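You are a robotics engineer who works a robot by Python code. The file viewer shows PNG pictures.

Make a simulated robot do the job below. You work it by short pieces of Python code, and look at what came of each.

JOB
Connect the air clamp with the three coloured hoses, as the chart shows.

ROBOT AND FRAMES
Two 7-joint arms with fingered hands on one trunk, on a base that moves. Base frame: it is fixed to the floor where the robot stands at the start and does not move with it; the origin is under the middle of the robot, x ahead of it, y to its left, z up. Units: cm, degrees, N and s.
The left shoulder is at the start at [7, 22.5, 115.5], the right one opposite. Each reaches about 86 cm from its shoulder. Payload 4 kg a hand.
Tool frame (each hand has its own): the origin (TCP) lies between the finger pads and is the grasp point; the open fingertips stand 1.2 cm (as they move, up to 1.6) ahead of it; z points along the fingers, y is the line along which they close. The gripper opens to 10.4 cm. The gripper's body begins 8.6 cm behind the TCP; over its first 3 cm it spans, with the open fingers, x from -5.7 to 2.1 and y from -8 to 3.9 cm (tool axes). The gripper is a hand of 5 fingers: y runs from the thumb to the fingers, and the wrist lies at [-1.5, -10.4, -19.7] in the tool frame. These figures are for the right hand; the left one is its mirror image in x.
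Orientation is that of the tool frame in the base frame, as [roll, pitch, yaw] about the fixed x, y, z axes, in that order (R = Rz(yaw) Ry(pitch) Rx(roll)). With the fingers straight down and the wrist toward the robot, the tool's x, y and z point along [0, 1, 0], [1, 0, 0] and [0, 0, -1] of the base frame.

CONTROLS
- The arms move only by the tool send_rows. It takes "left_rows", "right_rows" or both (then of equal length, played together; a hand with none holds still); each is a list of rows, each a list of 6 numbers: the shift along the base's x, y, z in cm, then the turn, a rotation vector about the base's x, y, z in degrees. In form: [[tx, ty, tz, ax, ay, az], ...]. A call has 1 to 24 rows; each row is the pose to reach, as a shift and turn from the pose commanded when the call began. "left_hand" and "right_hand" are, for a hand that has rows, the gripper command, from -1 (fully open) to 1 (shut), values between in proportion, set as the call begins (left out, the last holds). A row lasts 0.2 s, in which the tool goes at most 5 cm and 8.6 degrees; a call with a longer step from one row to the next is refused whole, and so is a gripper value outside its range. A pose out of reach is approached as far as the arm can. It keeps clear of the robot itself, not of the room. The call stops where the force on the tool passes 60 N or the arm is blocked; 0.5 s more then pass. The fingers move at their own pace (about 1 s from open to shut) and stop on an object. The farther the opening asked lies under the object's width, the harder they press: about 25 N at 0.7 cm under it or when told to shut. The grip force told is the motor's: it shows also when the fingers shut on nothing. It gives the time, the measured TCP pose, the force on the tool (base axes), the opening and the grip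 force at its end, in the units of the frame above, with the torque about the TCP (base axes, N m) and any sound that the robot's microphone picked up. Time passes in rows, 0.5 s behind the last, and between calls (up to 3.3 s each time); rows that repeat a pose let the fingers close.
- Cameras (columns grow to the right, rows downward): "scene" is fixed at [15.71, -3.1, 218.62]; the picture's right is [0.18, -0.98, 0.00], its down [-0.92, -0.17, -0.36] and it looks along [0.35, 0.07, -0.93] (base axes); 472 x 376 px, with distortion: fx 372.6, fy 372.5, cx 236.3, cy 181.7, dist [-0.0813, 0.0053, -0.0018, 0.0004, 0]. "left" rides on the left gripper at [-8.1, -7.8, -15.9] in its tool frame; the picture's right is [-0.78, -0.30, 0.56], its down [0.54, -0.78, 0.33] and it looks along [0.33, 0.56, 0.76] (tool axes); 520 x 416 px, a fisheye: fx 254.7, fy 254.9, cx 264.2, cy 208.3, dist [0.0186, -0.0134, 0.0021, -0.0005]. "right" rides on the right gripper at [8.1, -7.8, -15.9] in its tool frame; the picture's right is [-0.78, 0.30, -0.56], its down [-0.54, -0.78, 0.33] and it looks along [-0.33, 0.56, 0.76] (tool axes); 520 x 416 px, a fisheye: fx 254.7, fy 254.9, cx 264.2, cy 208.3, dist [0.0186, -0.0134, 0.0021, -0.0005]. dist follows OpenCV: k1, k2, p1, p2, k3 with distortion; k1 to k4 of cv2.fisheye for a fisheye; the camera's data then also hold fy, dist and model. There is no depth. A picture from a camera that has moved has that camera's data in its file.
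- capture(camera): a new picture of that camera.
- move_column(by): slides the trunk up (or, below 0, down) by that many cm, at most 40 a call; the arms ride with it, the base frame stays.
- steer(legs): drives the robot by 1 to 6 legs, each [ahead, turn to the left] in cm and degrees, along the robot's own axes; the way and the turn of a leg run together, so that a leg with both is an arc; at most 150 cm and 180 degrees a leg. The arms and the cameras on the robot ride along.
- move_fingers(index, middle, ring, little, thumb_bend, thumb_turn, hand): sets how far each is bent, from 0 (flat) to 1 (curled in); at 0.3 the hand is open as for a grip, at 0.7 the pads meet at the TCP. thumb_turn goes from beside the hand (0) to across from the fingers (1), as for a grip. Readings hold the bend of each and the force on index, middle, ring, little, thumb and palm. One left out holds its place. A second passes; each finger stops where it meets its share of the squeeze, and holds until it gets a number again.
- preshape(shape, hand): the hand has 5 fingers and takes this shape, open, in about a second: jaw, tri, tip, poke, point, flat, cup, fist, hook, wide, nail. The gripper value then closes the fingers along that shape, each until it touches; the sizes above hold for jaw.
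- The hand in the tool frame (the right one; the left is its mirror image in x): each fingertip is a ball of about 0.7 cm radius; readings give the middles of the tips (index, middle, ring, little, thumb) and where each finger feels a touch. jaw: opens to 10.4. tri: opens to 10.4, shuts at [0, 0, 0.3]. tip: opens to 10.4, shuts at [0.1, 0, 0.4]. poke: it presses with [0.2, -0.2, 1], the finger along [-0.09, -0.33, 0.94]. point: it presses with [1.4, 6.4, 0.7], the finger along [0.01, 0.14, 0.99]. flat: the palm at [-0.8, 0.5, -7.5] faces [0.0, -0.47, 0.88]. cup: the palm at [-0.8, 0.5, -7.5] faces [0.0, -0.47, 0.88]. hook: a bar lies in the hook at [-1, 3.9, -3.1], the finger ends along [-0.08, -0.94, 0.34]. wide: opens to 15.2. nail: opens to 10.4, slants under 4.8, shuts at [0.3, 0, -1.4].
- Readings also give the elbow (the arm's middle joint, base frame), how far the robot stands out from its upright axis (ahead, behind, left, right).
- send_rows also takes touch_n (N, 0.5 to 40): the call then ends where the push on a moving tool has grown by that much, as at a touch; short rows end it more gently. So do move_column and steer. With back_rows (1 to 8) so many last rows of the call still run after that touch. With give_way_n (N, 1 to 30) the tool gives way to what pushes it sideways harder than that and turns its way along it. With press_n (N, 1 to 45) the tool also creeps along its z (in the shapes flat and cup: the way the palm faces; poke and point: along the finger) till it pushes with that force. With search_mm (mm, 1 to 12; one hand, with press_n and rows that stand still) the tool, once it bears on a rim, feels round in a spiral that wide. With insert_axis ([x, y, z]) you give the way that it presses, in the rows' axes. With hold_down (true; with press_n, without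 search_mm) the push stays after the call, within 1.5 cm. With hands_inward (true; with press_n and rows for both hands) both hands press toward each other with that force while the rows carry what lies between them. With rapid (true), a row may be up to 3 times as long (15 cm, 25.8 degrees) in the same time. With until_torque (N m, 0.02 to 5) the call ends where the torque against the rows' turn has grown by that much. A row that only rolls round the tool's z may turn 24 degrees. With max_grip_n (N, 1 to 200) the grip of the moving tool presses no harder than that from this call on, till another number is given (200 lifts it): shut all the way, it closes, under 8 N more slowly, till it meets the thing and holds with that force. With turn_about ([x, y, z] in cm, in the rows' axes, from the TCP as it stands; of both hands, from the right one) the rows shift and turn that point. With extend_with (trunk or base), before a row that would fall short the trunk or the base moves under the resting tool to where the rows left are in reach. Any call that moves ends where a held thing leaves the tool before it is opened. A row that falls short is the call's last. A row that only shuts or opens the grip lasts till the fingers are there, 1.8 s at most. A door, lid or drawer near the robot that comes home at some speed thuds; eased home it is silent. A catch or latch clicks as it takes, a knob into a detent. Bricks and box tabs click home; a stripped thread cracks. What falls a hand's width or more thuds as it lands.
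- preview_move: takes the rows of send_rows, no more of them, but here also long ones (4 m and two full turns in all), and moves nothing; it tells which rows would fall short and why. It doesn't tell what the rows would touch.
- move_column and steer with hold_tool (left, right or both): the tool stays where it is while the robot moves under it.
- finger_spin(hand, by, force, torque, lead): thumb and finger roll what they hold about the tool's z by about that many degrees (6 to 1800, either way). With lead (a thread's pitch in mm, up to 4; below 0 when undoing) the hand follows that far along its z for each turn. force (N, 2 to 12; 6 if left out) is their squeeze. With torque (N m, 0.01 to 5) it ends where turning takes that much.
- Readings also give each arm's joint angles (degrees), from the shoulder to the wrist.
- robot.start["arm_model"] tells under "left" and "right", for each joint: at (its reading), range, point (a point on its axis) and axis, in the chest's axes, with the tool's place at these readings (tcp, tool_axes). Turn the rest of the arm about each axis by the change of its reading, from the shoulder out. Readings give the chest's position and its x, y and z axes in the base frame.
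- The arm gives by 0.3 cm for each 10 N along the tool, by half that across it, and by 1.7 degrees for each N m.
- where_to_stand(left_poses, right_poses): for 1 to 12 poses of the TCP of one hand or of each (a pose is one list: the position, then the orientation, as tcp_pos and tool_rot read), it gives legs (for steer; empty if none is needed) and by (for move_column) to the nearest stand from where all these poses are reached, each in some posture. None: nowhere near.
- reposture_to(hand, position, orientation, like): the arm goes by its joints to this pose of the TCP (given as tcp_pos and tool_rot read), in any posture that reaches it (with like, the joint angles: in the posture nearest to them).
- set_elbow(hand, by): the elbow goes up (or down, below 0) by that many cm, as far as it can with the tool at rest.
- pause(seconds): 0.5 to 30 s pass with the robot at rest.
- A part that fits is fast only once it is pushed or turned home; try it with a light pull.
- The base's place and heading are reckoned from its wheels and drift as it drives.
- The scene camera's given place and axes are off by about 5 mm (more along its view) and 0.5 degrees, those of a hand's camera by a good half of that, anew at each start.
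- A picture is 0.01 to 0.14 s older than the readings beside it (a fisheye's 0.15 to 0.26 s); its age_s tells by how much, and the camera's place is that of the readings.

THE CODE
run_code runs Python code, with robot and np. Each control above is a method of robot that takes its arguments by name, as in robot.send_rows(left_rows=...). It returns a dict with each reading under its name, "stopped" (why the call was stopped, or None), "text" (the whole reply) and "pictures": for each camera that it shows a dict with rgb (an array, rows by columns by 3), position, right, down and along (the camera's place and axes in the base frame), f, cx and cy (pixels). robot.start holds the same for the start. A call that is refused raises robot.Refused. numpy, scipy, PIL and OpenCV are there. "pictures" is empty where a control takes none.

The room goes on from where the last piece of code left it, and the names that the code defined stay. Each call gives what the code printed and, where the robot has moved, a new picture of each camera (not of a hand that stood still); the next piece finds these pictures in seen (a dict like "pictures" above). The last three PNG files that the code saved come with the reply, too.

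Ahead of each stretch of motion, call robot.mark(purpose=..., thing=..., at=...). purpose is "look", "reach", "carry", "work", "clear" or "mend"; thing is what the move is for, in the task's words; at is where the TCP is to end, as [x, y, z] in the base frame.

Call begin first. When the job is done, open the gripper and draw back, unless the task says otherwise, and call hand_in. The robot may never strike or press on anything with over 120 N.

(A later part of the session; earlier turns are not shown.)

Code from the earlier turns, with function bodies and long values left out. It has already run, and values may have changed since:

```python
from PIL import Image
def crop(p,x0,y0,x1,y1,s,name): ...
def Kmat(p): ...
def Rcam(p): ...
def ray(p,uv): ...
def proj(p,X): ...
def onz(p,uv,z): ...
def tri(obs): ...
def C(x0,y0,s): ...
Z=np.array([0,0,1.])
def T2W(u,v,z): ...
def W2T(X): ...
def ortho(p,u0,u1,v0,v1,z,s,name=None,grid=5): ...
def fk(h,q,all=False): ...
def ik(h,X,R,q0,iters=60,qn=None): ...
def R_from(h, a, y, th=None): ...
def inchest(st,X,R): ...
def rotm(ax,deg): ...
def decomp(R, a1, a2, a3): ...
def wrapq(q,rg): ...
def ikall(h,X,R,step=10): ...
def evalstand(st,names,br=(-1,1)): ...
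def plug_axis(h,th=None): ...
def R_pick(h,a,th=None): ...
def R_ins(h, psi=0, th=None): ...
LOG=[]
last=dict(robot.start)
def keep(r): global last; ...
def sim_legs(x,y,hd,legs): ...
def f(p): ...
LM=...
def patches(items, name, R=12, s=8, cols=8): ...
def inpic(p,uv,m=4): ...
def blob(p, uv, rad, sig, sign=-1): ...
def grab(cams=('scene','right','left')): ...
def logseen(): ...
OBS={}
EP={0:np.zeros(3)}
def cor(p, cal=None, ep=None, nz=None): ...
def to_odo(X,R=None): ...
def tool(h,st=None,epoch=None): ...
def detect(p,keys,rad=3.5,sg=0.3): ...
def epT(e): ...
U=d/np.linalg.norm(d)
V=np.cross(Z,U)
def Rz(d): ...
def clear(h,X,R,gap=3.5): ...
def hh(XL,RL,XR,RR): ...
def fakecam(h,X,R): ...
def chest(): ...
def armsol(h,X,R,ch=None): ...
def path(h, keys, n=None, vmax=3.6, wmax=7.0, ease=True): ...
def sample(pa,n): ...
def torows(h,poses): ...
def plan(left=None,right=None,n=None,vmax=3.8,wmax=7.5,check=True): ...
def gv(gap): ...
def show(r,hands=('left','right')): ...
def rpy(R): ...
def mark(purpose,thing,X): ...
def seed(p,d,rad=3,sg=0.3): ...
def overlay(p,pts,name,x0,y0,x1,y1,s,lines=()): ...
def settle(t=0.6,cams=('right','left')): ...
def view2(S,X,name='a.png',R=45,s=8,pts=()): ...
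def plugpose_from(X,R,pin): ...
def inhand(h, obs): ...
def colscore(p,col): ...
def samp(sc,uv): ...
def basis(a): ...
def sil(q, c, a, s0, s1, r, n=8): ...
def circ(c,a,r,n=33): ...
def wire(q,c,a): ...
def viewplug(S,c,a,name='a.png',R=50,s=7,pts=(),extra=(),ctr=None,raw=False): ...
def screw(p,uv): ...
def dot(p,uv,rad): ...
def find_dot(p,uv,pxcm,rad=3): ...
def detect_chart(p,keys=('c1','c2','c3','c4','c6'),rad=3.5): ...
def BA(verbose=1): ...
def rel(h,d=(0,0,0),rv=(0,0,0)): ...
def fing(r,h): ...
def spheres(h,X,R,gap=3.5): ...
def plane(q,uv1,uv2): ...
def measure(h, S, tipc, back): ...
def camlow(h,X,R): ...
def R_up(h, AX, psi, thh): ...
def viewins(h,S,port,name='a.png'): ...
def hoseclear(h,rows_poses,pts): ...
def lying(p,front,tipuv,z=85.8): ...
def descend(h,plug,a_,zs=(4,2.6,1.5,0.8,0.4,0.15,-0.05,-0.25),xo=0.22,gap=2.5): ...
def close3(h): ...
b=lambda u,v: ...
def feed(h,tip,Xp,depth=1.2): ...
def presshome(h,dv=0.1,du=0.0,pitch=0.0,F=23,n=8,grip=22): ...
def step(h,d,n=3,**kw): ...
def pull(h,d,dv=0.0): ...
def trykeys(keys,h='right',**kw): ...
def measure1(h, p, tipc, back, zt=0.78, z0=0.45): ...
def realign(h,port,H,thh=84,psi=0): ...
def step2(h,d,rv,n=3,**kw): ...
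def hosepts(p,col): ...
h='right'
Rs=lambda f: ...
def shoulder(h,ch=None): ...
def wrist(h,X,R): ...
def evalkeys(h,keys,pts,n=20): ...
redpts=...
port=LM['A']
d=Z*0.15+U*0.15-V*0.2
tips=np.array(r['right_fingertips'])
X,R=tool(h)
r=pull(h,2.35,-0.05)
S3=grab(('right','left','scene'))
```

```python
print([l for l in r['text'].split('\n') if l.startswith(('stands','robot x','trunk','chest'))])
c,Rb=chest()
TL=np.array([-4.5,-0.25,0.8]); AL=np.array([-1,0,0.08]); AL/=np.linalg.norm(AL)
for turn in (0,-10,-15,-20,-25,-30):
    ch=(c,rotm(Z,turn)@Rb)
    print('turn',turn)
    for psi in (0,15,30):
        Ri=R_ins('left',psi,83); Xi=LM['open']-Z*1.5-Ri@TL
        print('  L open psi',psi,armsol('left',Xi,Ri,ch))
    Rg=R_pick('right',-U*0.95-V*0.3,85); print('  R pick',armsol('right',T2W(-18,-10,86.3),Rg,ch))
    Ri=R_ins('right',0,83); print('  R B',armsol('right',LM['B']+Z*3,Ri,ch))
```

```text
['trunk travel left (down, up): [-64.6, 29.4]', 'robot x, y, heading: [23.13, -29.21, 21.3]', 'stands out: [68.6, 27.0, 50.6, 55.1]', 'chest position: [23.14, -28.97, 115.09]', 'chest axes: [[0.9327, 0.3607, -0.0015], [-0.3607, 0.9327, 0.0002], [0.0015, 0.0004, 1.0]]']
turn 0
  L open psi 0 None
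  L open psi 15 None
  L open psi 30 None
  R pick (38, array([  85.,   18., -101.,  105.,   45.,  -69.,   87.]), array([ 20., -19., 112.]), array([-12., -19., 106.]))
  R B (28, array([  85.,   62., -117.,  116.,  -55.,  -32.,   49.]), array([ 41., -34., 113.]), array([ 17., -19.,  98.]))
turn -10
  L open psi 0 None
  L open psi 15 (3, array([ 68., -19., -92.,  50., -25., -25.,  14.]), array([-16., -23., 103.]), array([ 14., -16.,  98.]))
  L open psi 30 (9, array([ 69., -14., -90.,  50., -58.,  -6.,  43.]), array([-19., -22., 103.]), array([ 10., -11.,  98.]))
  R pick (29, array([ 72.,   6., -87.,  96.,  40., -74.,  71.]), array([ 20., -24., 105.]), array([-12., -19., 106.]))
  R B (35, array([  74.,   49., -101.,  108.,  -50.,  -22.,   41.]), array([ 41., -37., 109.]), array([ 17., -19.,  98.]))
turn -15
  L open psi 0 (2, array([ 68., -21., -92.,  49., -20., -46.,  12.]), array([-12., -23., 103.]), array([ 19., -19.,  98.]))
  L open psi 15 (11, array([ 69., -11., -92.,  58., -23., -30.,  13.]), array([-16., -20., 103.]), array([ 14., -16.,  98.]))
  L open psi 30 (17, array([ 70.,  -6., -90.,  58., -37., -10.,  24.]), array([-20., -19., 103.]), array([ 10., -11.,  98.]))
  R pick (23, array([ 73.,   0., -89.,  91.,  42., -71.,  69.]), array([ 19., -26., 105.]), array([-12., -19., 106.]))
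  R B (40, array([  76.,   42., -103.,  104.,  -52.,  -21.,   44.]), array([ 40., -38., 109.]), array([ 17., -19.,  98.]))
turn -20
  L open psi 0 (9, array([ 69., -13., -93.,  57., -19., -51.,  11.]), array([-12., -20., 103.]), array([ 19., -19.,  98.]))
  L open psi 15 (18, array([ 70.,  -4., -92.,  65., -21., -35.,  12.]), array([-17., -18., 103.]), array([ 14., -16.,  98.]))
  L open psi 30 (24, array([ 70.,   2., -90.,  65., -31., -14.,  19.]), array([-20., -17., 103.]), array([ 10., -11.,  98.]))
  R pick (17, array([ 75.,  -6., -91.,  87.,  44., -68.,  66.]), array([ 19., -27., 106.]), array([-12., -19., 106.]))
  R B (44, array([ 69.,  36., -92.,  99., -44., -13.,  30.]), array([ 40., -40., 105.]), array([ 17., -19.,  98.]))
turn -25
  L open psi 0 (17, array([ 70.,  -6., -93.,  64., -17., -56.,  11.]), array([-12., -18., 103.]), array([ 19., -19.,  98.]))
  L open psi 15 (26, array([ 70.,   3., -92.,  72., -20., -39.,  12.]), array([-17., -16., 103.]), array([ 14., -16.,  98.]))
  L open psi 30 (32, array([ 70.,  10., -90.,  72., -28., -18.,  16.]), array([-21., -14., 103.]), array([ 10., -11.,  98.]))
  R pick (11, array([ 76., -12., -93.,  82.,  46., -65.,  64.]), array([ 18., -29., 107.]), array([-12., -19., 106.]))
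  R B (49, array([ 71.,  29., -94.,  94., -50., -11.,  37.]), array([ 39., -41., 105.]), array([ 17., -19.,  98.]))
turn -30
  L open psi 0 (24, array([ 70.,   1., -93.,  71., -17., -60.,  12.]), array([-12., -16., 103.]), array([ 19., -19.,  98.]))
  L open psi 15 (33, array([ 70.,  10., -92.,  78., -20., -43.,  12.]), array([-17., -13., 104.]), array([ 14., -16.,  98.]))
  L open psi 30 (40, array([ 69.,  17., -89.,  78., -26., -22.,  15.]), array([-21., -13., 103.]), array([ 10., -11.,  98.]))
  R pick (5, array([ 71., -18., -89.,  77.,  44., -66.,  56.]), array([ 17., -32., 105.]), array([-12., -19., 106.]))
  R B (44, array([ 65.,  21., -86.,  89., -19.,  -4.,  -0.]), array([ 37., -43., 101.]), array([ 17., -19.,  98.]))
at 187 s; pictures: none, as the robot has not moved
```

```python
view2({'right':LOG[121],'left':S3['left']},T2W(-36,4.2,85.8),R=30,s=12)
X,R=tool('left'); print(W2T(X),np.array([R.T@U,R.T@V,R.T@Z]).T, last['left_joint angles'], clear('left',X,R,10.4))
```

```text
right 121 origin 249 94 scale 12
left 144 origin 232 285 scale 12
[-34.28   0.8   94.87] [[-0.59  0.74 -0.31]
 [ 0.61  0.67  0.42]
 [ 0.52  0.06 -0.85]] [46.1, 39.9, -26.0, 76.3, 100.2, -67.6, -35.1] {}
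at 187 s; pictures: a.png
```

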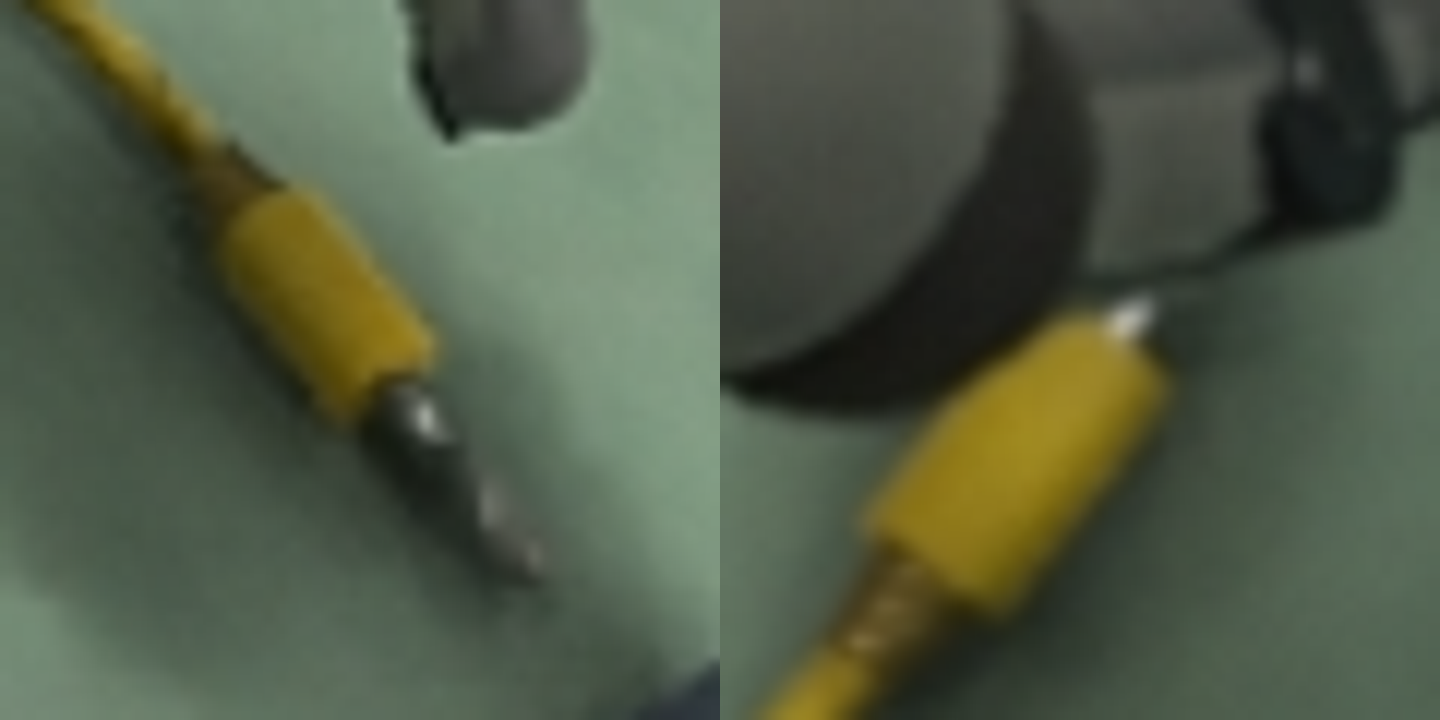

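```python
cr=C(249,94,12); cl=C(232,285,12)
py,ay=lying(LOG[121],cr(390,395),cr(538,584))
print(W2T(onz(cor(S3['left']),cl(295,465),85.8)))
RgL=R_pick('left',ay,85); XgL=py-RgL@np.array([-0.35,-0.06,0.42])
X,R=tool('right'); Rw=R_ins('right',8,80); Xw=T2W(23,-9.5,100.5)
kr=[(X-V*3+Z*0.8,R),(T2W(6,-8,98),R),(Xw,Rw)]
kl=[(XgL+Z*5.0,RgL)]
rows=plan(left=kl,right=kr); print(robot.preview_move(**rows)['text'])
print(armsol('left',XgL,RgL), clear('left',XgL,RgL))
ps_=sample(path('right',kr,vmax=3.8,wmax=7.5),len(rows['right_rows']))
print([round(float(np.linalg.norm(wrist('right',*p)-shoulder('right'))),1) for p in ps_])
```

```text
nipple 2.88 centre [-36.93   4.17  85.8 ] dir [ 1.   -0.02]
[-37.09   4.26  85.8 ]
left clear {'supply': (5.4, 0), 'table': (5.0, 1), 'chart': (4.3, 4)}
right clear {'table': (1.7, 14), 'valve': (2.5, 0)}
n 10 hand-hand 27.1
every row is in reach
left fingertips at the last pose, as now bent (base frame): [[78.5, 17.7, 90.8], [75.3, 18.1, 95.8], [74.6, 19.6, 96.5], [74.1, 20.7, 97.1], [73.6, 16.2, 90.9]]
right fingertips at the last pose, as now bent (base frame): [[81.1, -43.2, 99.4], [81.5, -43.4, 101.2], [76.2, -47.5, 104.2], [75.9, -47.7, 105.5], [82.1, -45.3, 100.4]]
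(59, array([ 78.,  47., -88.,  84.,  62., -50.,  43.]), array([-58., -33., 110.]), array([-41.,  -6., 106.])) {'table': (np.float64(-0.0), 1), 'plate': (np.float64(4.6), 0), 'chart': (np.float64(1.9), 4)}
[35.5, 32.7, 29.9, 28.2, 28.0, 28.6, 30.1, 32.4, 34.6, 35.7]
at 187 s; pictures: scene
```

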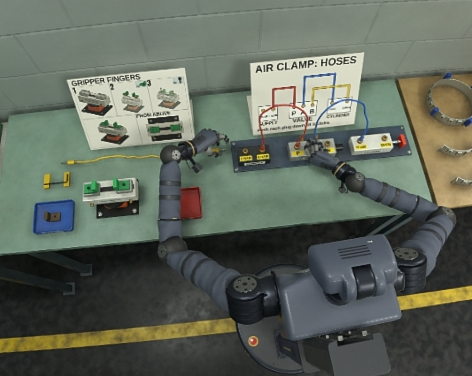

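```python
X,R=tool('right'); mark('clear','blue hose plug in port A',Xw)
r=keep(robot.send_rows(right_rows=[[0]*6],right_hand=gv(2.8))); show(r,['right'])
mark('reach','near plug of the yellow hose',XgL)
r=keep(robot.preshape(shape='tri',hand='left')); show(r,['left'])
X,R=tool('right'); kr=[(X-V*3+Z*0.5,R),(T2W(6,-8,97.5),R),(Xw,Rw)]
rows=plan(left=kl,right=kr); t=robot.preview_move(**rows)['text']; print(t.split('\n')[0])
if 'fall short' not in t:
    r=keep(robot.send_rows(**rows,left_hand=gv(3.0))); show(r)
    S8=settle(0.6); view2({'left':S8['left']},py+ay*1.2); crop(S8['right'],0,0,520,416,2,'b.png')
```

```text
t 189.4 stopped: None
right T [ 0.14  0.36 94.24] F [0.4, 0.5, -0.2] M [0.01, 0.02, 0.02] gap 2.95 grip 0.1 ff [0.0, 0.0, 0.0, 0.1, 0.0, 0.1] 
   tips [0.95, 2.12, 0.36] [-0.01, -2.24, 0.31] q [39.8, 52.1, -61.3, 116.6, -15.0, -24.0, -10.7] elbow [ 36. -36.  99.]
>> right joints allow a turn about the tool's z of: [70.0, -190.0]
>> stops so far: 1, the hardest at 65 N
t 190.3 stopped: None
left T [-34.23   0.54  94.81] F [0.1, 0.4, -0.5] M [0.01, -0.02, 0.01] gap 9.56 grip 0.1 ff [0.0, 0.1, 0.0, 0.0, 0.1, 0.1] 
   tips [-0.81, 5.69, 0.34] [0.0, -5.88, 0.21] q [46.0, 39.9, -26.0, 76.3, 100.2, -67.6, -35.1] elbow [-54. -37.  98.]
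>> stops so far: 1, the hardest at 65 N
left clear {'supply': (5.3, 0), 'table': (5.0, 1), 'chart': (4.3, 4)}
right clear {'table': (1.5, 14), 'valve': (2.3, 0)}
n 10 hand-hand 26.9
every row is in reach
t 193.3 stopped: None
left T [-37.46   4.22  91.39] F [-0.7, -0.6, 0.8] M [-0.01, 0.0, 0.01] gap 2.78 grip 0.1 ff [0.0, 0.0, 0.0, 0.1, 0.1, 0.0] 
   tips [-0.77, 2.22, 0.46] [0.04, -2.34, 0.34] q [56.7, 38.7, -44.2, 85.5, 48.6, -73.8, 27.9] elbow [-53. -34. 102.]
right T [ 23.02  -9.49 100.67] F [0.8, -0.6, 0.6] M [0.0, -0.02, 0.05] gap 2.95 grip 0.1 ff [0.0, 0.0, 0.0, 0.1, 0.0, 0.1] 
   tips [0.95, 2.12, 0.36] [-0.01, -2.24, 0.31] q [-4.9, 115.3, -35.7, 119.7, -116.9, -43.1, 118.3] elbow [ 42. -47. 128.]
>> left joints allow a turn about the tool's z of: [90.0, -120.0]
>> right joints allow a turn about the tool's z of: [260.0, -160.0]
>> stops so far: 1, the hardest at 65 N
left 147 origin 268 216 scale 8
at 194 s; pictures: scene, right, left, a.png, b.png
```

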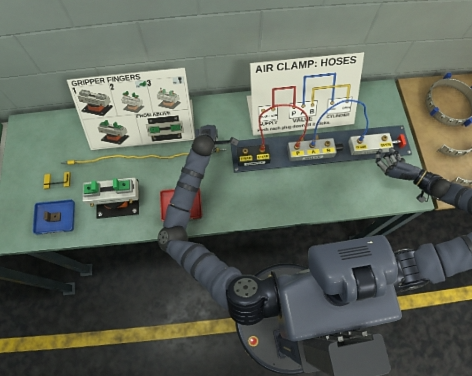

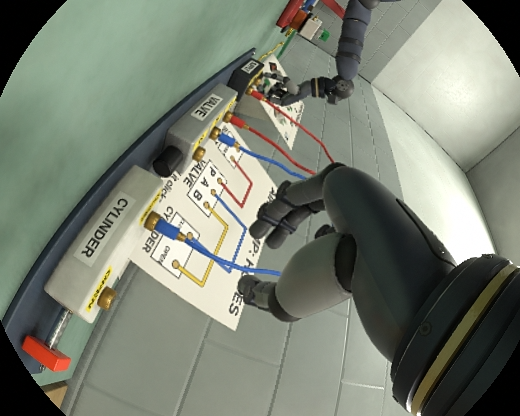

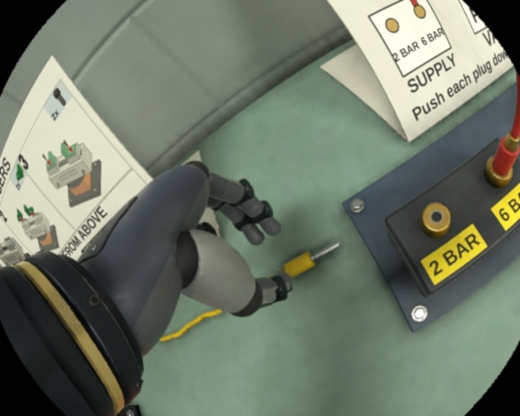

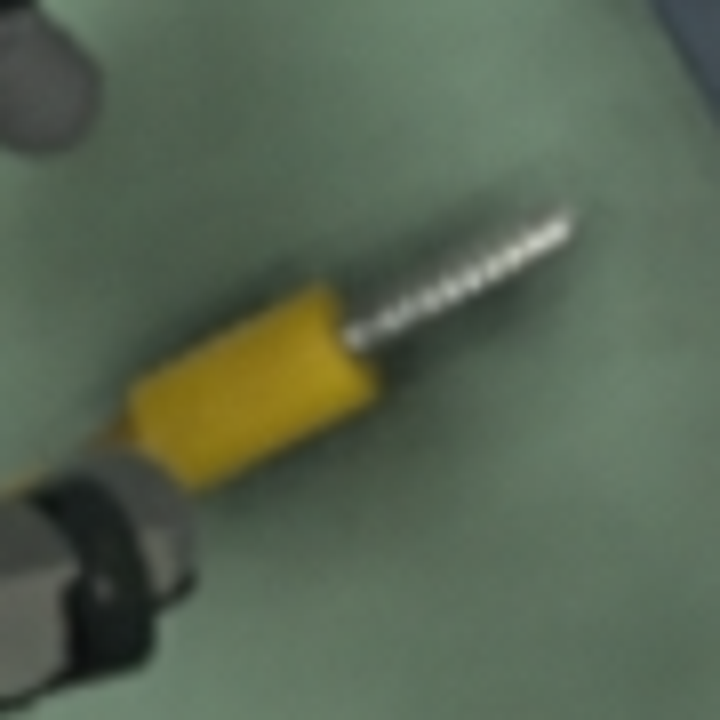

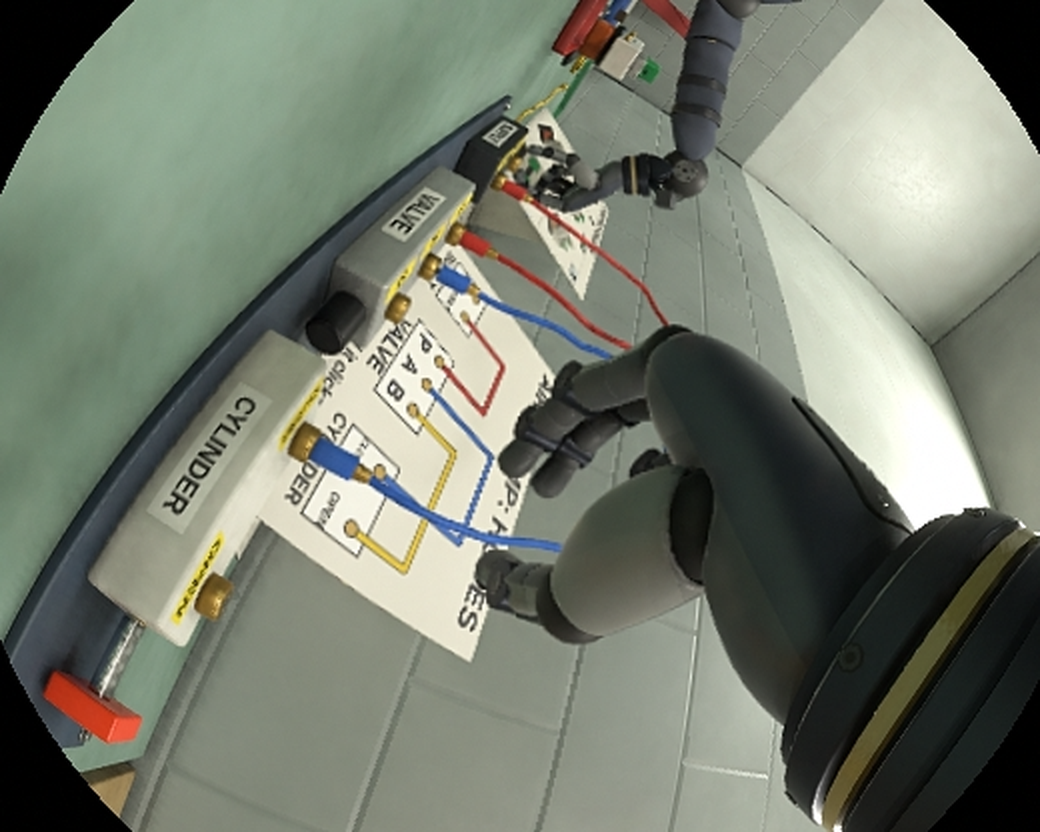

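```python
p=S8['right']
detect_chart(p); BA(1)
ims=[]
for k in ('6bar','P','A','close'):
    q=cor(p); uv=proj(q,LM[k]+Z*1.0); x0,y0=int(uv[0])-17,int(uv[1])-17
    ims.append(np.vstack([overlay(p,(),None,x0,y0,x0+34,y0+34,11),overlay(p,[LM[k]],None,x0,y0,x0+34,y0+34,11,wire(q,LM[k]+Z*1.3,-Z))]))
Image.fromarray(np.hstack(ims)).save('a.png')
ims=[]
for i,k in ((57,'6bar'),(59,'6bar'),(95,'P'),(96,'P'),(143,'A')):
    p=LOG[i]; q=cor(p); uv=proj(q,LM[k]+Z*1.0); x0,y0=int(uv[0])-25,int(uv[1])-25
    ims.append(np.vstack([overlay(p,(),None,x0,y0,x0+50,y0+50,6),overlay(p,[LM[k]],None,x0,y0,x0+50,y0+50,6,wire(q,LM[k]+Z*1.3,-Z))]))
Image.fromarray(np.hstack(ims)).save('b.png')
```

```text
ep [ 0.51 -0.42 -0.72]
127 right 4 rms 0.06 max 0.11 c6 [ 0.   -0.01  0.01  0.03  0.01 -0.  ]
128 left 7 rms 0.20 max 0.49 sBL [-0.03 -0.04  0.02  0.06 -0.04  0.  ]
146 right 5 rms 1.18 max 3.48 c1 [ 0.   -0.01  0.    0.02  0.01  0.01]
at 194 s; pictures: a.png, b.png
```

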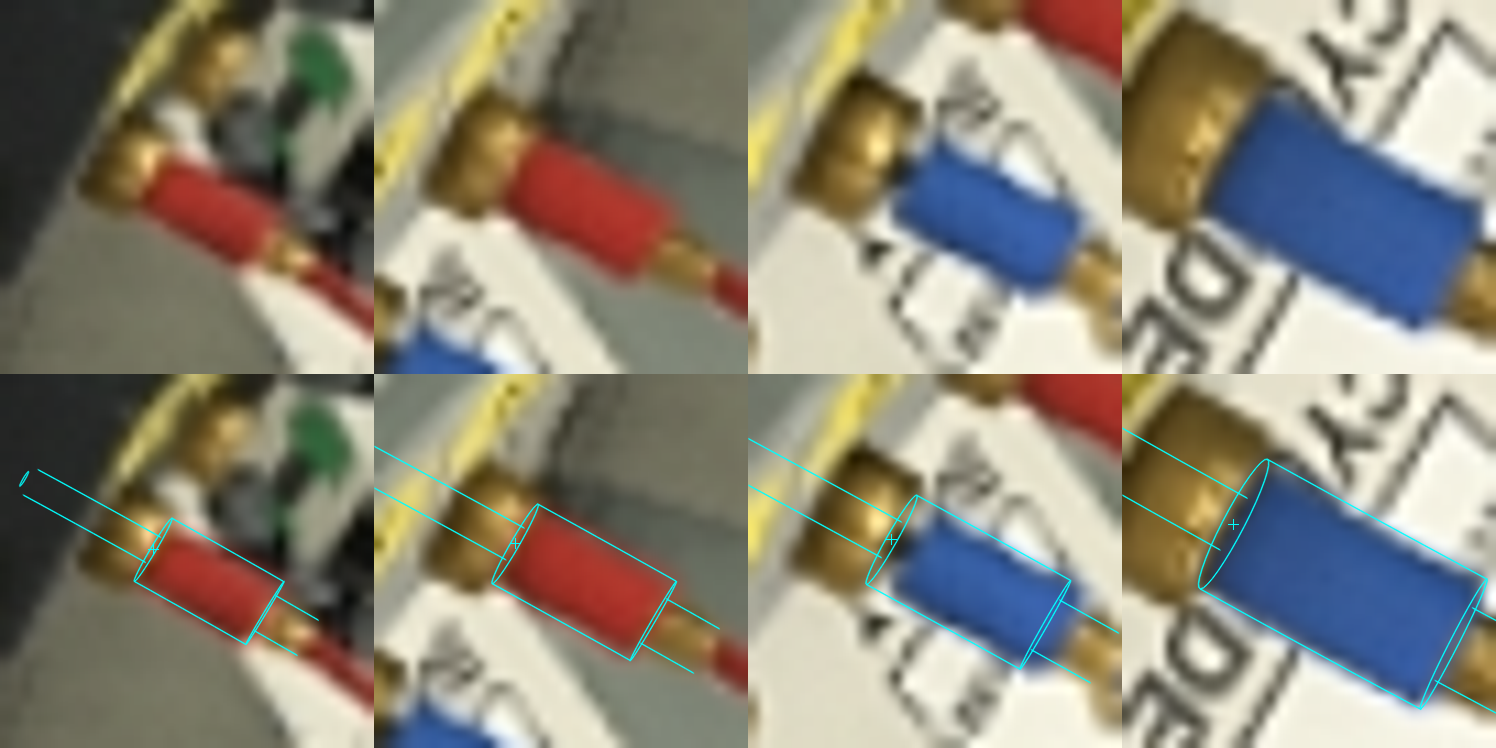

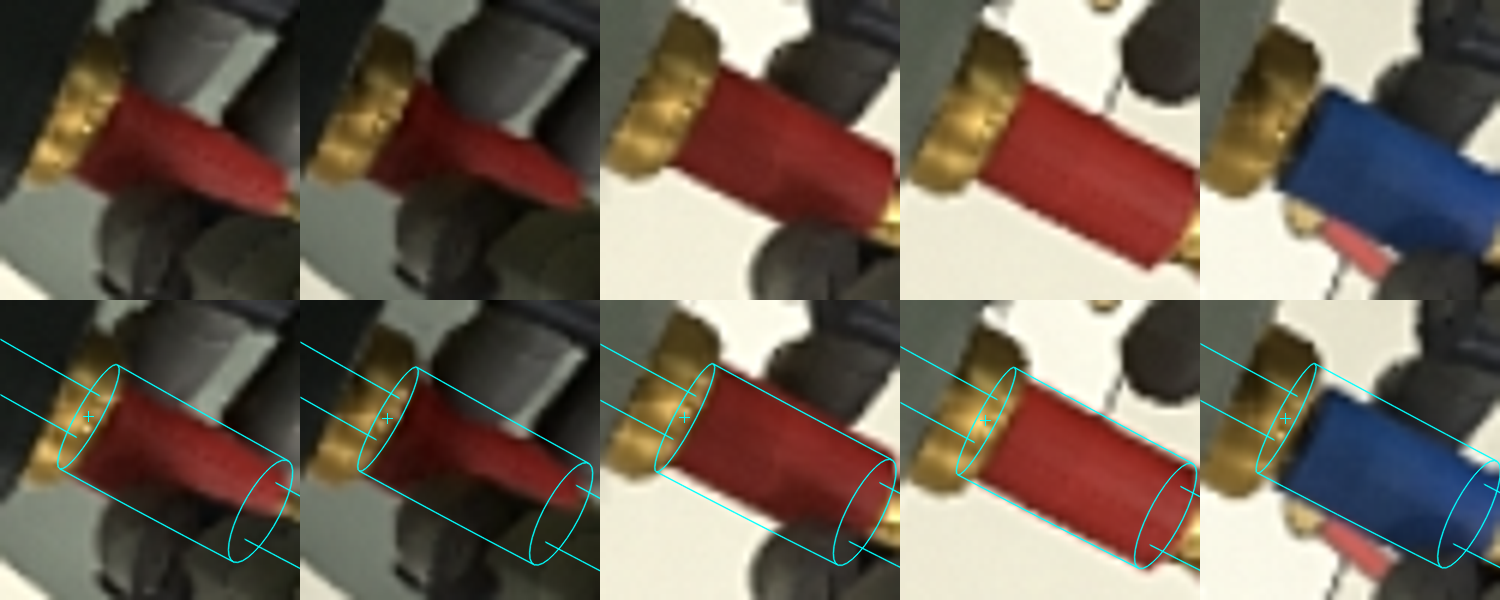

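```python
OBS.pop((146,'c1'),None)
p=S8['left']; it=detect(p,['2bar','sFL','sBL']); BA(1)
h='left'; cl=C(268,216,8)
plug,a_=lying(p,cl(357,338),cl(581,213))
r=descend(h,plug,a_,xo=0.8)
S9=settle(0.5,('left',)); viewplug(S9,plug,a_,raw=True)
```

```text
ep [ 0.5  -0.41 -0.7 ]
128 left 7 rms 0.22 max 0.48 sFL [-0.03 -0.04  0.02  0.07 -0.04  0.01]
146 right 4 rms 0.26 max 0.52 c2 [ 0.   -0.01 -0.    0.05 -0.02 -0.02]
147 left 3 rms 0.34 max 0.73 sFL [ 0.05  0.05 -0.04 -0.06  0.09  0.02]
nipple 2.96 centre [-37.07   4.38  85.8 ] dir [ 1.   -0.01]
t 197.1 stopped: stopped in row 8 (left hand): the force on the tool changed by as much as was asked; the commanded pose now lies on the row's line, as far along as the tool got
left T [-37.96   4.45  86.32] F [0.1, -0.4, 1.4] M [0.0, -0.03, -0.03] gap 2.56 grip 0.0 ff [0.1, 1.3, 0.0, 0.0, 0.0, 0.0] 
   tips [-0.78, 1.99, 0.4] [0.0, -1.97, 0.32] q [52.2, 37.9, -44.7, 82.6, 46.5, -68.2, 27.4] elbow [-53. -35. 100.]
>> left joints allow a turn about the tool's z of: [80.0, -120.0]
>> stops so far: 1, the hardest at 65 N
>> stopped in row 8 (left hand): the force on the tool changed by as much as was asked; the commanded pose now lies on the row's line, as far along as the tool got
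   tips [[-0.78, 1.99, 0.4], [0.88, 1.9, 0.39], [0.0, -1.97, 0.32]] touch [[1.35, 1.68, 1.2]] ff [0.1, 1.3, 0.0, 0.0, 0.0, 0.0] bend [0.6, 0.61, 0.95, 0.96, 0.6, 1.0]
plug in tool [-0.84 -0.06  0.6 ]
left 148 origin 244 194 scale 7
at 198 s; pictures: scene, left, a.png
```

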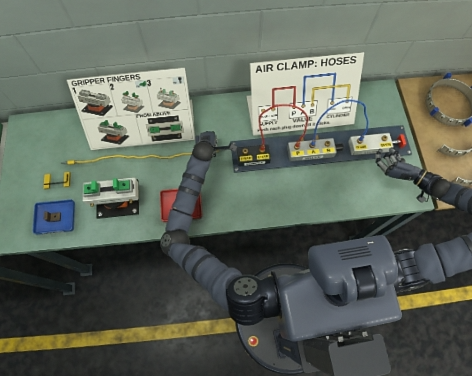

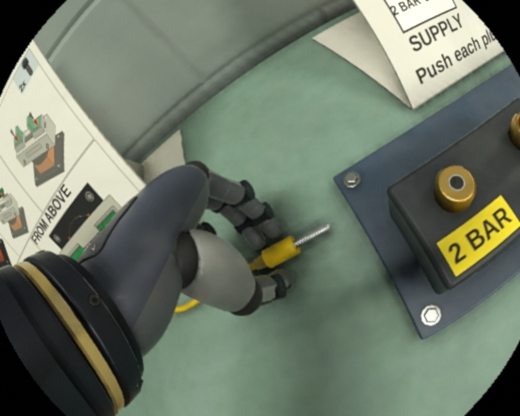

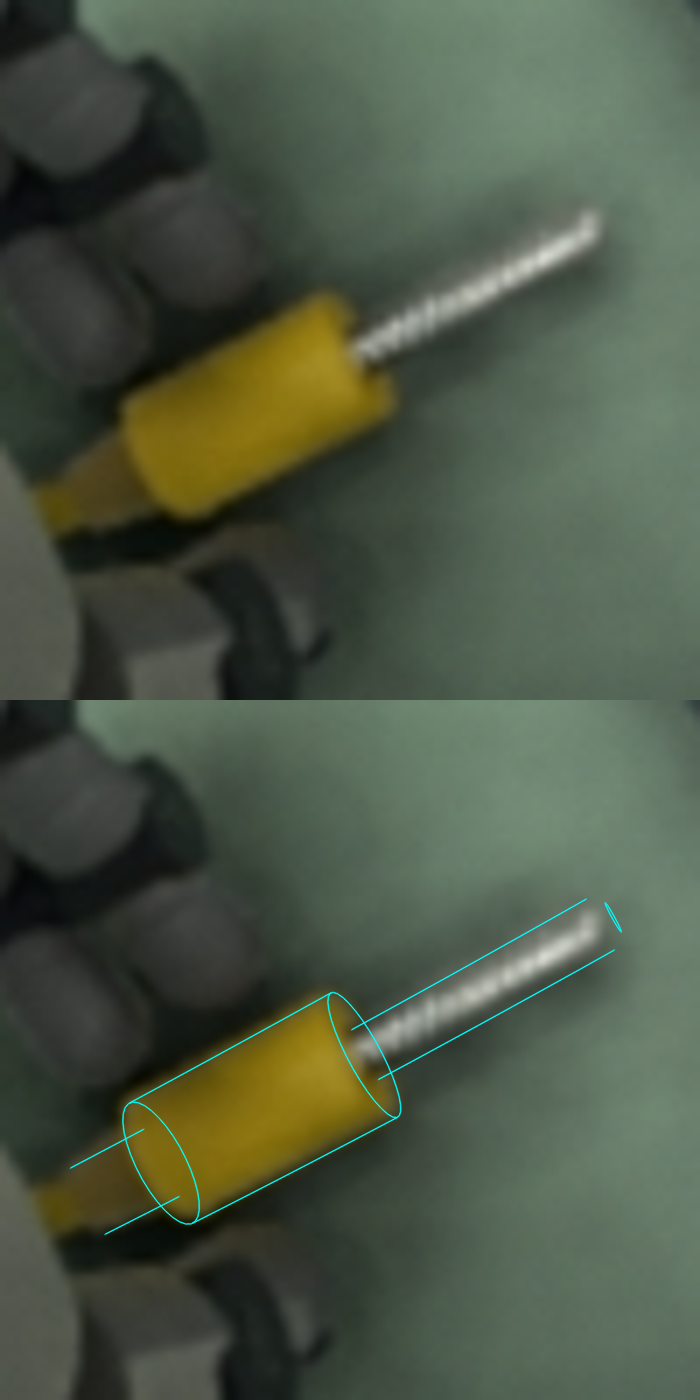

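```python
r=keep(robot.send_rows(left_rows=[rel(h,-Z*0.08)]*3,left_hand=1,max_grip_n=6))
r=keep(robot.send_rows(left_rows=[[0]*6],left_hand=1,max_grip_n=14)); show(r,[h]); fing(r,h)
S9=grab(('left',)); viewplug(S9,plug,a_,raw=True)
```

```text
t 199.8 stopped: None
left T [-37.9    4.47  86.28] F [0.4, 0.6, 1.5] M [-0.02, -0.04, -0.02] gap 0.96 grip 13.8 ff [6.7, 6.5, 0.1, 0.0, 12.5, 0.0] 
   tips [-0.79, 1.05, 0.43] [0.01, -1.21, 0.3] q [52.2, 37.9, -44.7, 82.5, 46.4, -68.2, 27.4] elbow [-53. -35. 100.]
>> left joints allow a turn about the tool's z of: [80.0, -120.0]
>> stops so far: 1, the hardest at 65 N
   tips [[-0.79, 1.05, 0.43], [0.93, 1.05, 0.29], [0.01, -1.21, 0.3]] touch [[-0.8, 0.72, 0.52], [1.02, 0.56, 0.52], [0.08, -0.7, 0.26]] ff [6.7, 6.5, 0.1, 0.0, 12.5, 0.0] bend [0.67, 0.68, 1.0, 1.0, 0.66, 1.0]
left 149 origin 244 194 scale 7
at 200 s; pictures: scene, left, a.png
```

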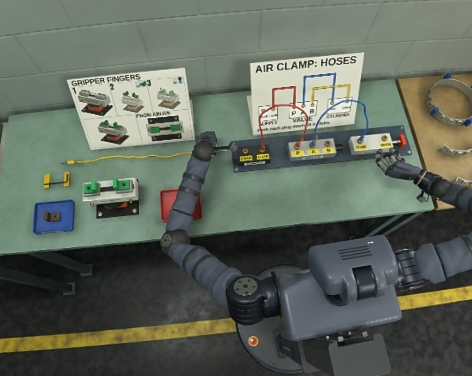

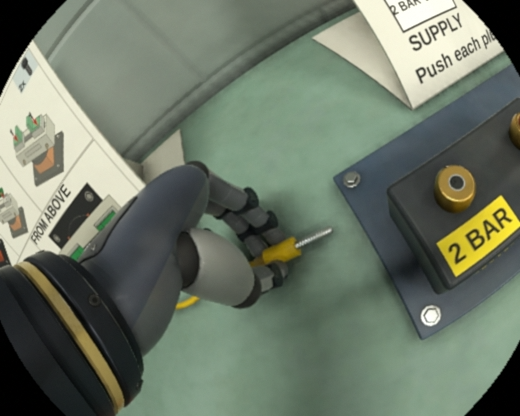

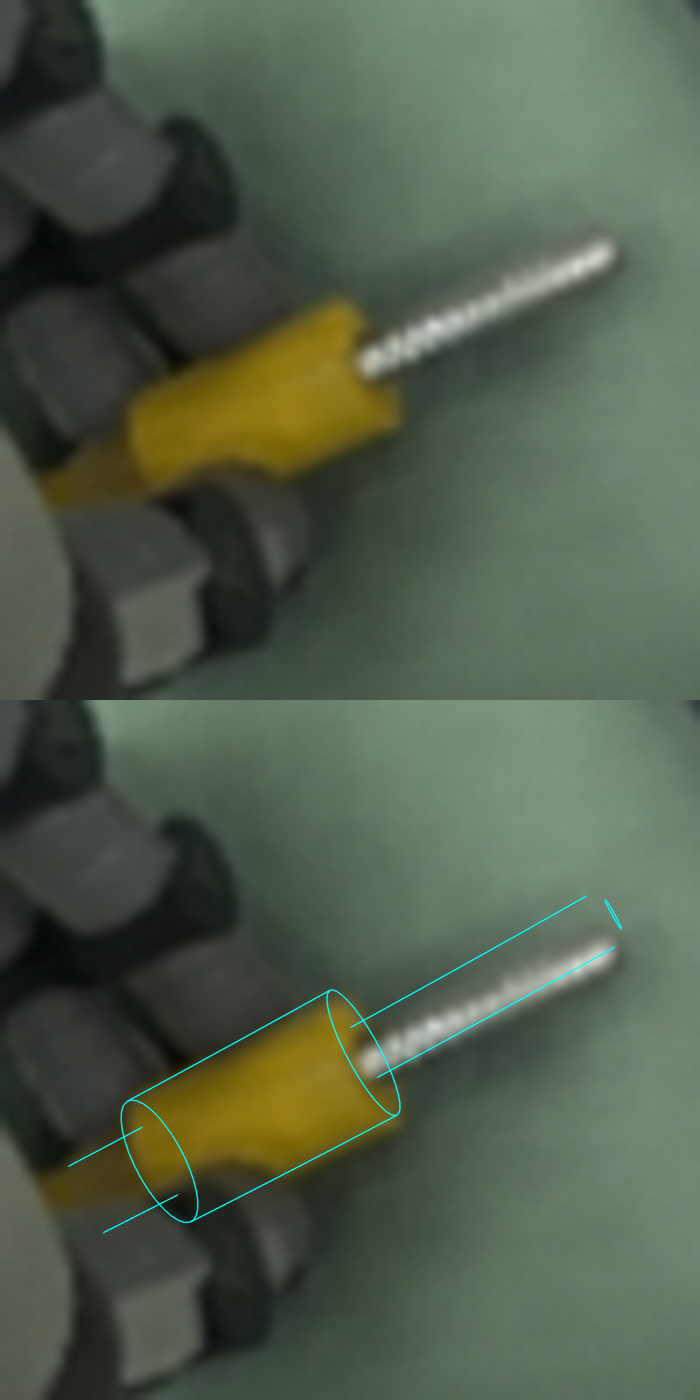

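```python
cl=C(244,194,7)
c_,aa=lying(S9['left'],cl(368,363),cl(622,243))
X,R=tool(h); TIP=R.T@(c_+aa*4.3-X); AX=R.T@aa; print(TIP,AX)
k1=[(X+Z*3.2-V*0.5,R),(T2W(-34.5,-5,93.5),R_ins(h,-72,0)),(T2W(-26,-15,94),R_ins(h,-66,8)),(T2W(-13,-20.5,94),R_ins(h,-78,20))]
rows,ok=trykeys(k1,h=h,vmax=3.0,wmax=7.0)
ps_=sample(path(h,k1,vmax=3.0,wmax=7.0),len(rows['left_rows']))
print([round(float(np.linalg.norm(wrist(h,*p)-shoulder(h))),1) for p in ps_]); print(hoseclear(h,ps_,redpts).min())
head=[W2T(p[0])[:2] for p in ps_]; c,Rb=chest(); ct=W2T(c)[:2]
for a in np.arange(-2,-21,-2):
    a=np.radians(a); head.append(ct+np.array([[np.cos(a),-np.sin(a)],[np.sin(a),np.cos(a)]])@(W2T(ps_[-1][0])[:2]-ct))
head+=[np.array(x) for x in [(6,-21),(12,-20),(18,-17),(23,-12),(27,-6),(29,0.5)]]
for N in (1,3,10):
    ch=np.linspace([-37,4.4],[-95,5],N+1); out=[]
    for i in range(1,len(head)):
        for f in np.linspace(0.1,1,10):
            ch[0]=head[i-1]+(head[i]-head[i-1])*f
            L=58-(10*(i-len(head)+6)/5 if i>len(head)-6 else 0)
            for j in range(1,N+1): d=ch[j]-ch[j-1]; ch[j]=ch[j-1]+d/np.linalg.norm(d)*L/N
        out.append(ch[-1].round(0).tolist())
    print(N,out[len(ps_)-2:][::2],out[-1])
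ortho(cor(grab(('scene',))['scene']),-105,0,-30,15,85.8,12,'a.png')
```

```text
nipple 2.96 centre [-37.07   4.33  85.8 ] dir [ 1.   -0.08]
[-5.06 -0.42  0.95] [-0.99 -0.07  0.09]
left clear {'table': (1.3, 1), 'plate': (5.3, 0), 'chart': (2.4, 4), 'supply': (3.8, 0)}
n 16 hand-hand 23.1
every row is in reach
[50.5, 49.6, 47.5, 45.0, 42.5, 39.8, 37.1, 34.5, 32.1, 30.3, 29.2, 28.8, 29.2, 30.3, 31.5, 32.2]
10.6
1 [[-68.0, -2.0], [-66.0, -3.0], [-63.0, -4.0], [-60.0, -5.0], [-58.0, -5.0], [-55.0, -6.0], [-43.0, -9.0], [-29.0, -11.0], [-18.0, -10.0]] [-18.0, -10.0]
3 [[-66.0, 2.0], [-64.0, 1.0], [-61.0, 1.0], [-59.0, -0.0], [-56.0, -1.0], [-54.0, -2.0], [-42.0, -6.0], [-28.0, -11.0], [-14.0, -13.0]] [-14.0, -13.0]
10 [[-64.0, 4.0], [-62.0, 4.0], [-59.0, 4.0], [-57.0, 3.0], [-54.0, 2.0], [-51.0, 2.0], [-40.0, -4.0], [-26.0, -12.0], [-11.0, -17.0]] [-11.0, -17.0]
at 200 s; pictures: scene, a.png
```

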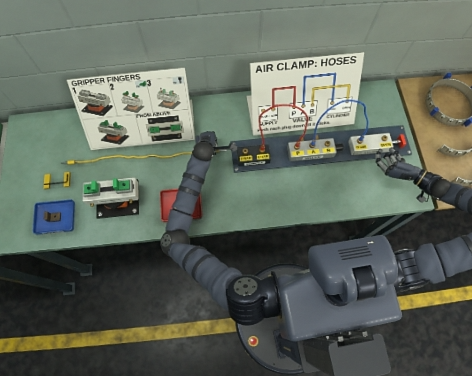

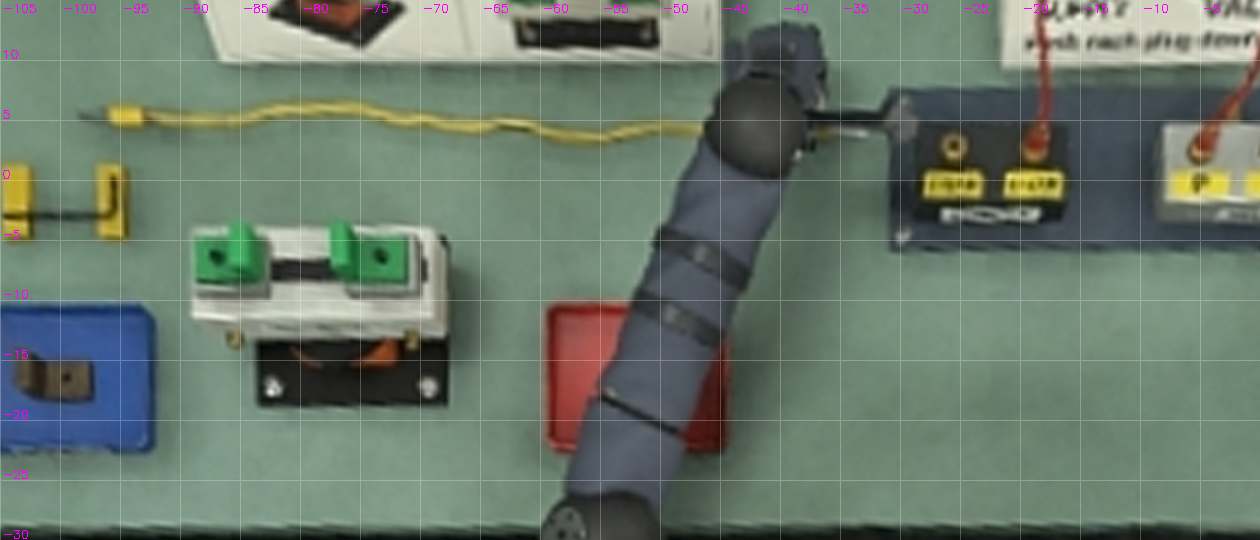

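```python
k1=[(X+Z*3.2-V*0.5,R),(T2W(-34.5,-4,93.5),R_ins(h,-74,0)),(T2W(-26,-12.5,94),R_ins(h,-68,8)),(T2W(-13,-19,94),R_ins(h,-78,20))]
rows,ok=trykeys(k1,h=h,vmax=3.0,wmax=7.0)
if ok:
    mark('carry','yellow hose plug toward OPEN',k1[-1][0])
    r=keep(robot.send_rows(**rows)); show(r,[h]); fing(r,h)
    S10=grab(('scene','left'))
    ortho(cor(S10['scene']),-90,20,-30,15,85.8,12,'a.png')
```

```text
left clear {'table': (1.4, 1), 'plate': (5.3, 0), 'chart': (2.4, 4), 'supply': (3.2, 0)}
n 15 hand-hand 22.5
every row is in reach
t 203.3 stopped: None
left T [-12.93 -19.05  94.  ] F [0.2, -0.9, 0.3] M [-0.04, 0.0, 0.01] gap 0.94 grip 14.6 ff [6.8, 5.2, 0.0, 0.0, 11.9, 0.0] 
   tips [-0.79, 1.05, 0.43] [0.01, -1.21, 0.3] q [78.5, 13.3, -84.9, 124.8, 42.4, -115.2, 76.1] elbow [-40. -24. 109.]
>> left joints allow a turn about the tool's z of: [240.0, -90.0]
>> stops so far: 1, the hardest at 65 N
   tips [[-0.79, 1.05, 0.43], [0.93, 1.05, 0.29], [0.01, -1.21, 0.3]] touch [[-0.82, 0.68, 0.53], [0.82, 0.6, 0.35], [0.02, -0.65, 0.36]] ff [6.8, 5.2, 0.0, 0.0, 11.9, 0.0] bend [0.67, 0.68, 1.0, 1.0, 0.66, 1.0]
at 204 s; pictures: scene, left, a.png
```

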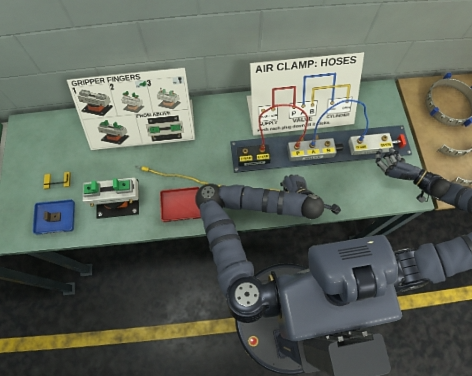

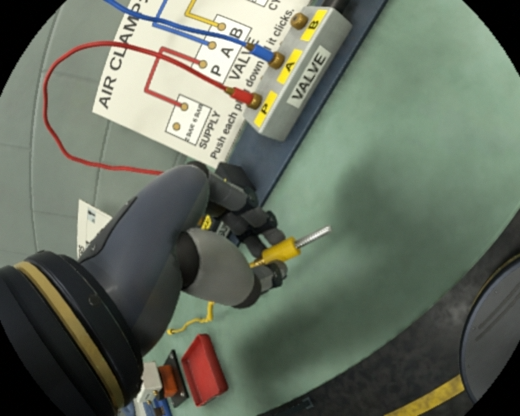

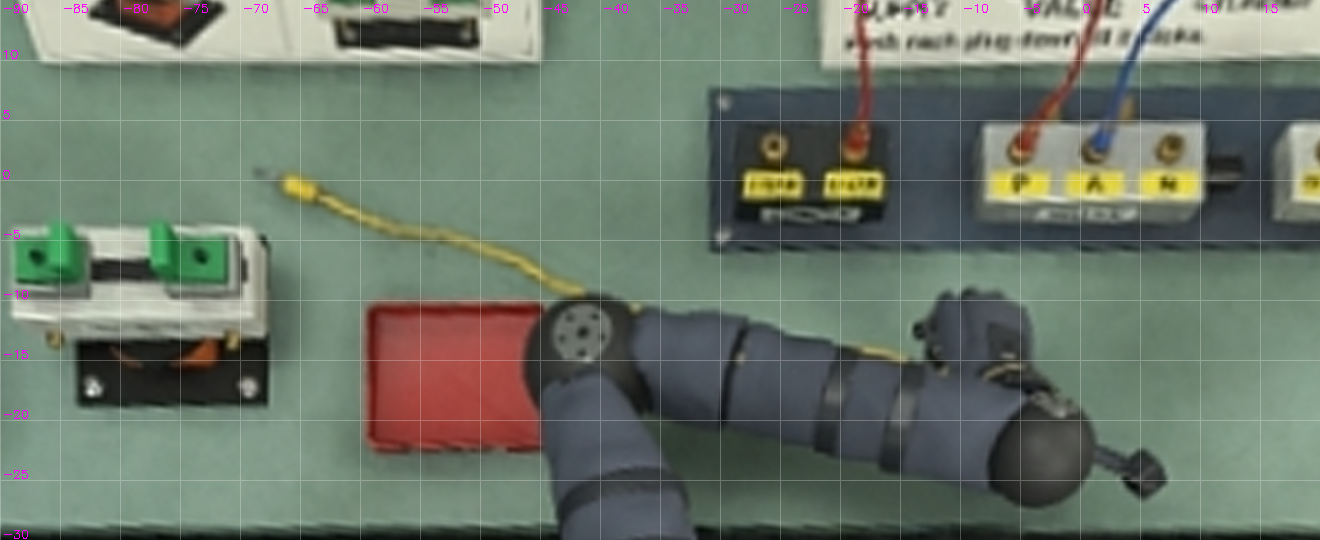

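```python
mark('carry','yellow hose plug toward OPEN',T2W(1.5,-20.3,94))
EP[3]=EP[2].copy(); EPOCH=3
r=keep(robot.steer(legs=[[0,-20]])); show(r); fing(r,h)
print([l for l in r['text'].split('\n') if l.startswith(('stands','robot x','trunk','chest'))])
S11=settle(0.5,('scene','left','right'))
ortho(cor(S11['scene']),-70,50,-30,15,85.8,11,'a.png')
pts=[LM[k] for k in LM]
overlay(S11['left'],pts,'b.png',0,0,520,416,2); overlay(S11['right'],pts,'c.png',0,0,520,416,2)
```

```text
t 205.2 stopped: None
left T [  1.86 -20.4   94.02] F [0.7, -1.1, 0.3] M [-0.04, 0.01, -0.02] gap 0.94 grip 13.9 ff [7.0, 5.4, 0.0, 0.0, 12.1, 0.0] 
   tips [-0.79, 1.05, 0.43] [0.01, -1.21, 0.3] q [78.4, 13.3, -84.9, 124.7, 42.2, -115.2, 76.0] elbow [-25. -16. 109.]
right T [ 38.94 -24.22 100.66] F [-0.6, 0.1, -0.1] M [-0.01, 0.0, -0.03] gap 2.95 grip 0.1 ff [0.0, 0.0, 0.1, 0.0, 0.0, 0.0] 
   tips [0.95, 2.12, 0.36] [-0.01, -2.24, 0.31] q [-4.9, 115.2, -35.7, 119.9, -116.7, -42.8, 117.9] elbow [ 44. -66. 128.]
>> stops so far: 1, the hardest at 65 N
   tips [[-0.79, 1.05, 0.43], [0.93, 1.05, 0.29], [0.01, -1.21, 0.3]] touch [[-0.78, 0.71, 0.31], [0.78, 0.65, 0.44], [0.04, -0.75, 0.36]] ff [7.0, 5.4, 0.0, 0.0, 12.1, 0.0] bend [0.67, 0.68, 1.0, 1.0, 0.66, 1.0]
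['trunk travel left (down, up): [-64.7, 29.3]', 'robot x, y, heading: [23.2, -29.33, 0.1]', 'stands out: [50.5, 27.0, 34.8, 59.9]', 'chest position: [23.06, -28.99, 115.28]', 'chest axes: [[1.0, 0.0076, -0.0004], [-0.0076, 1.0, -0.0005], [0.0004, 0.0005, 1.0]]']
at 206 s; pictures: scene, right, left, a.png, b.png, c.png
```

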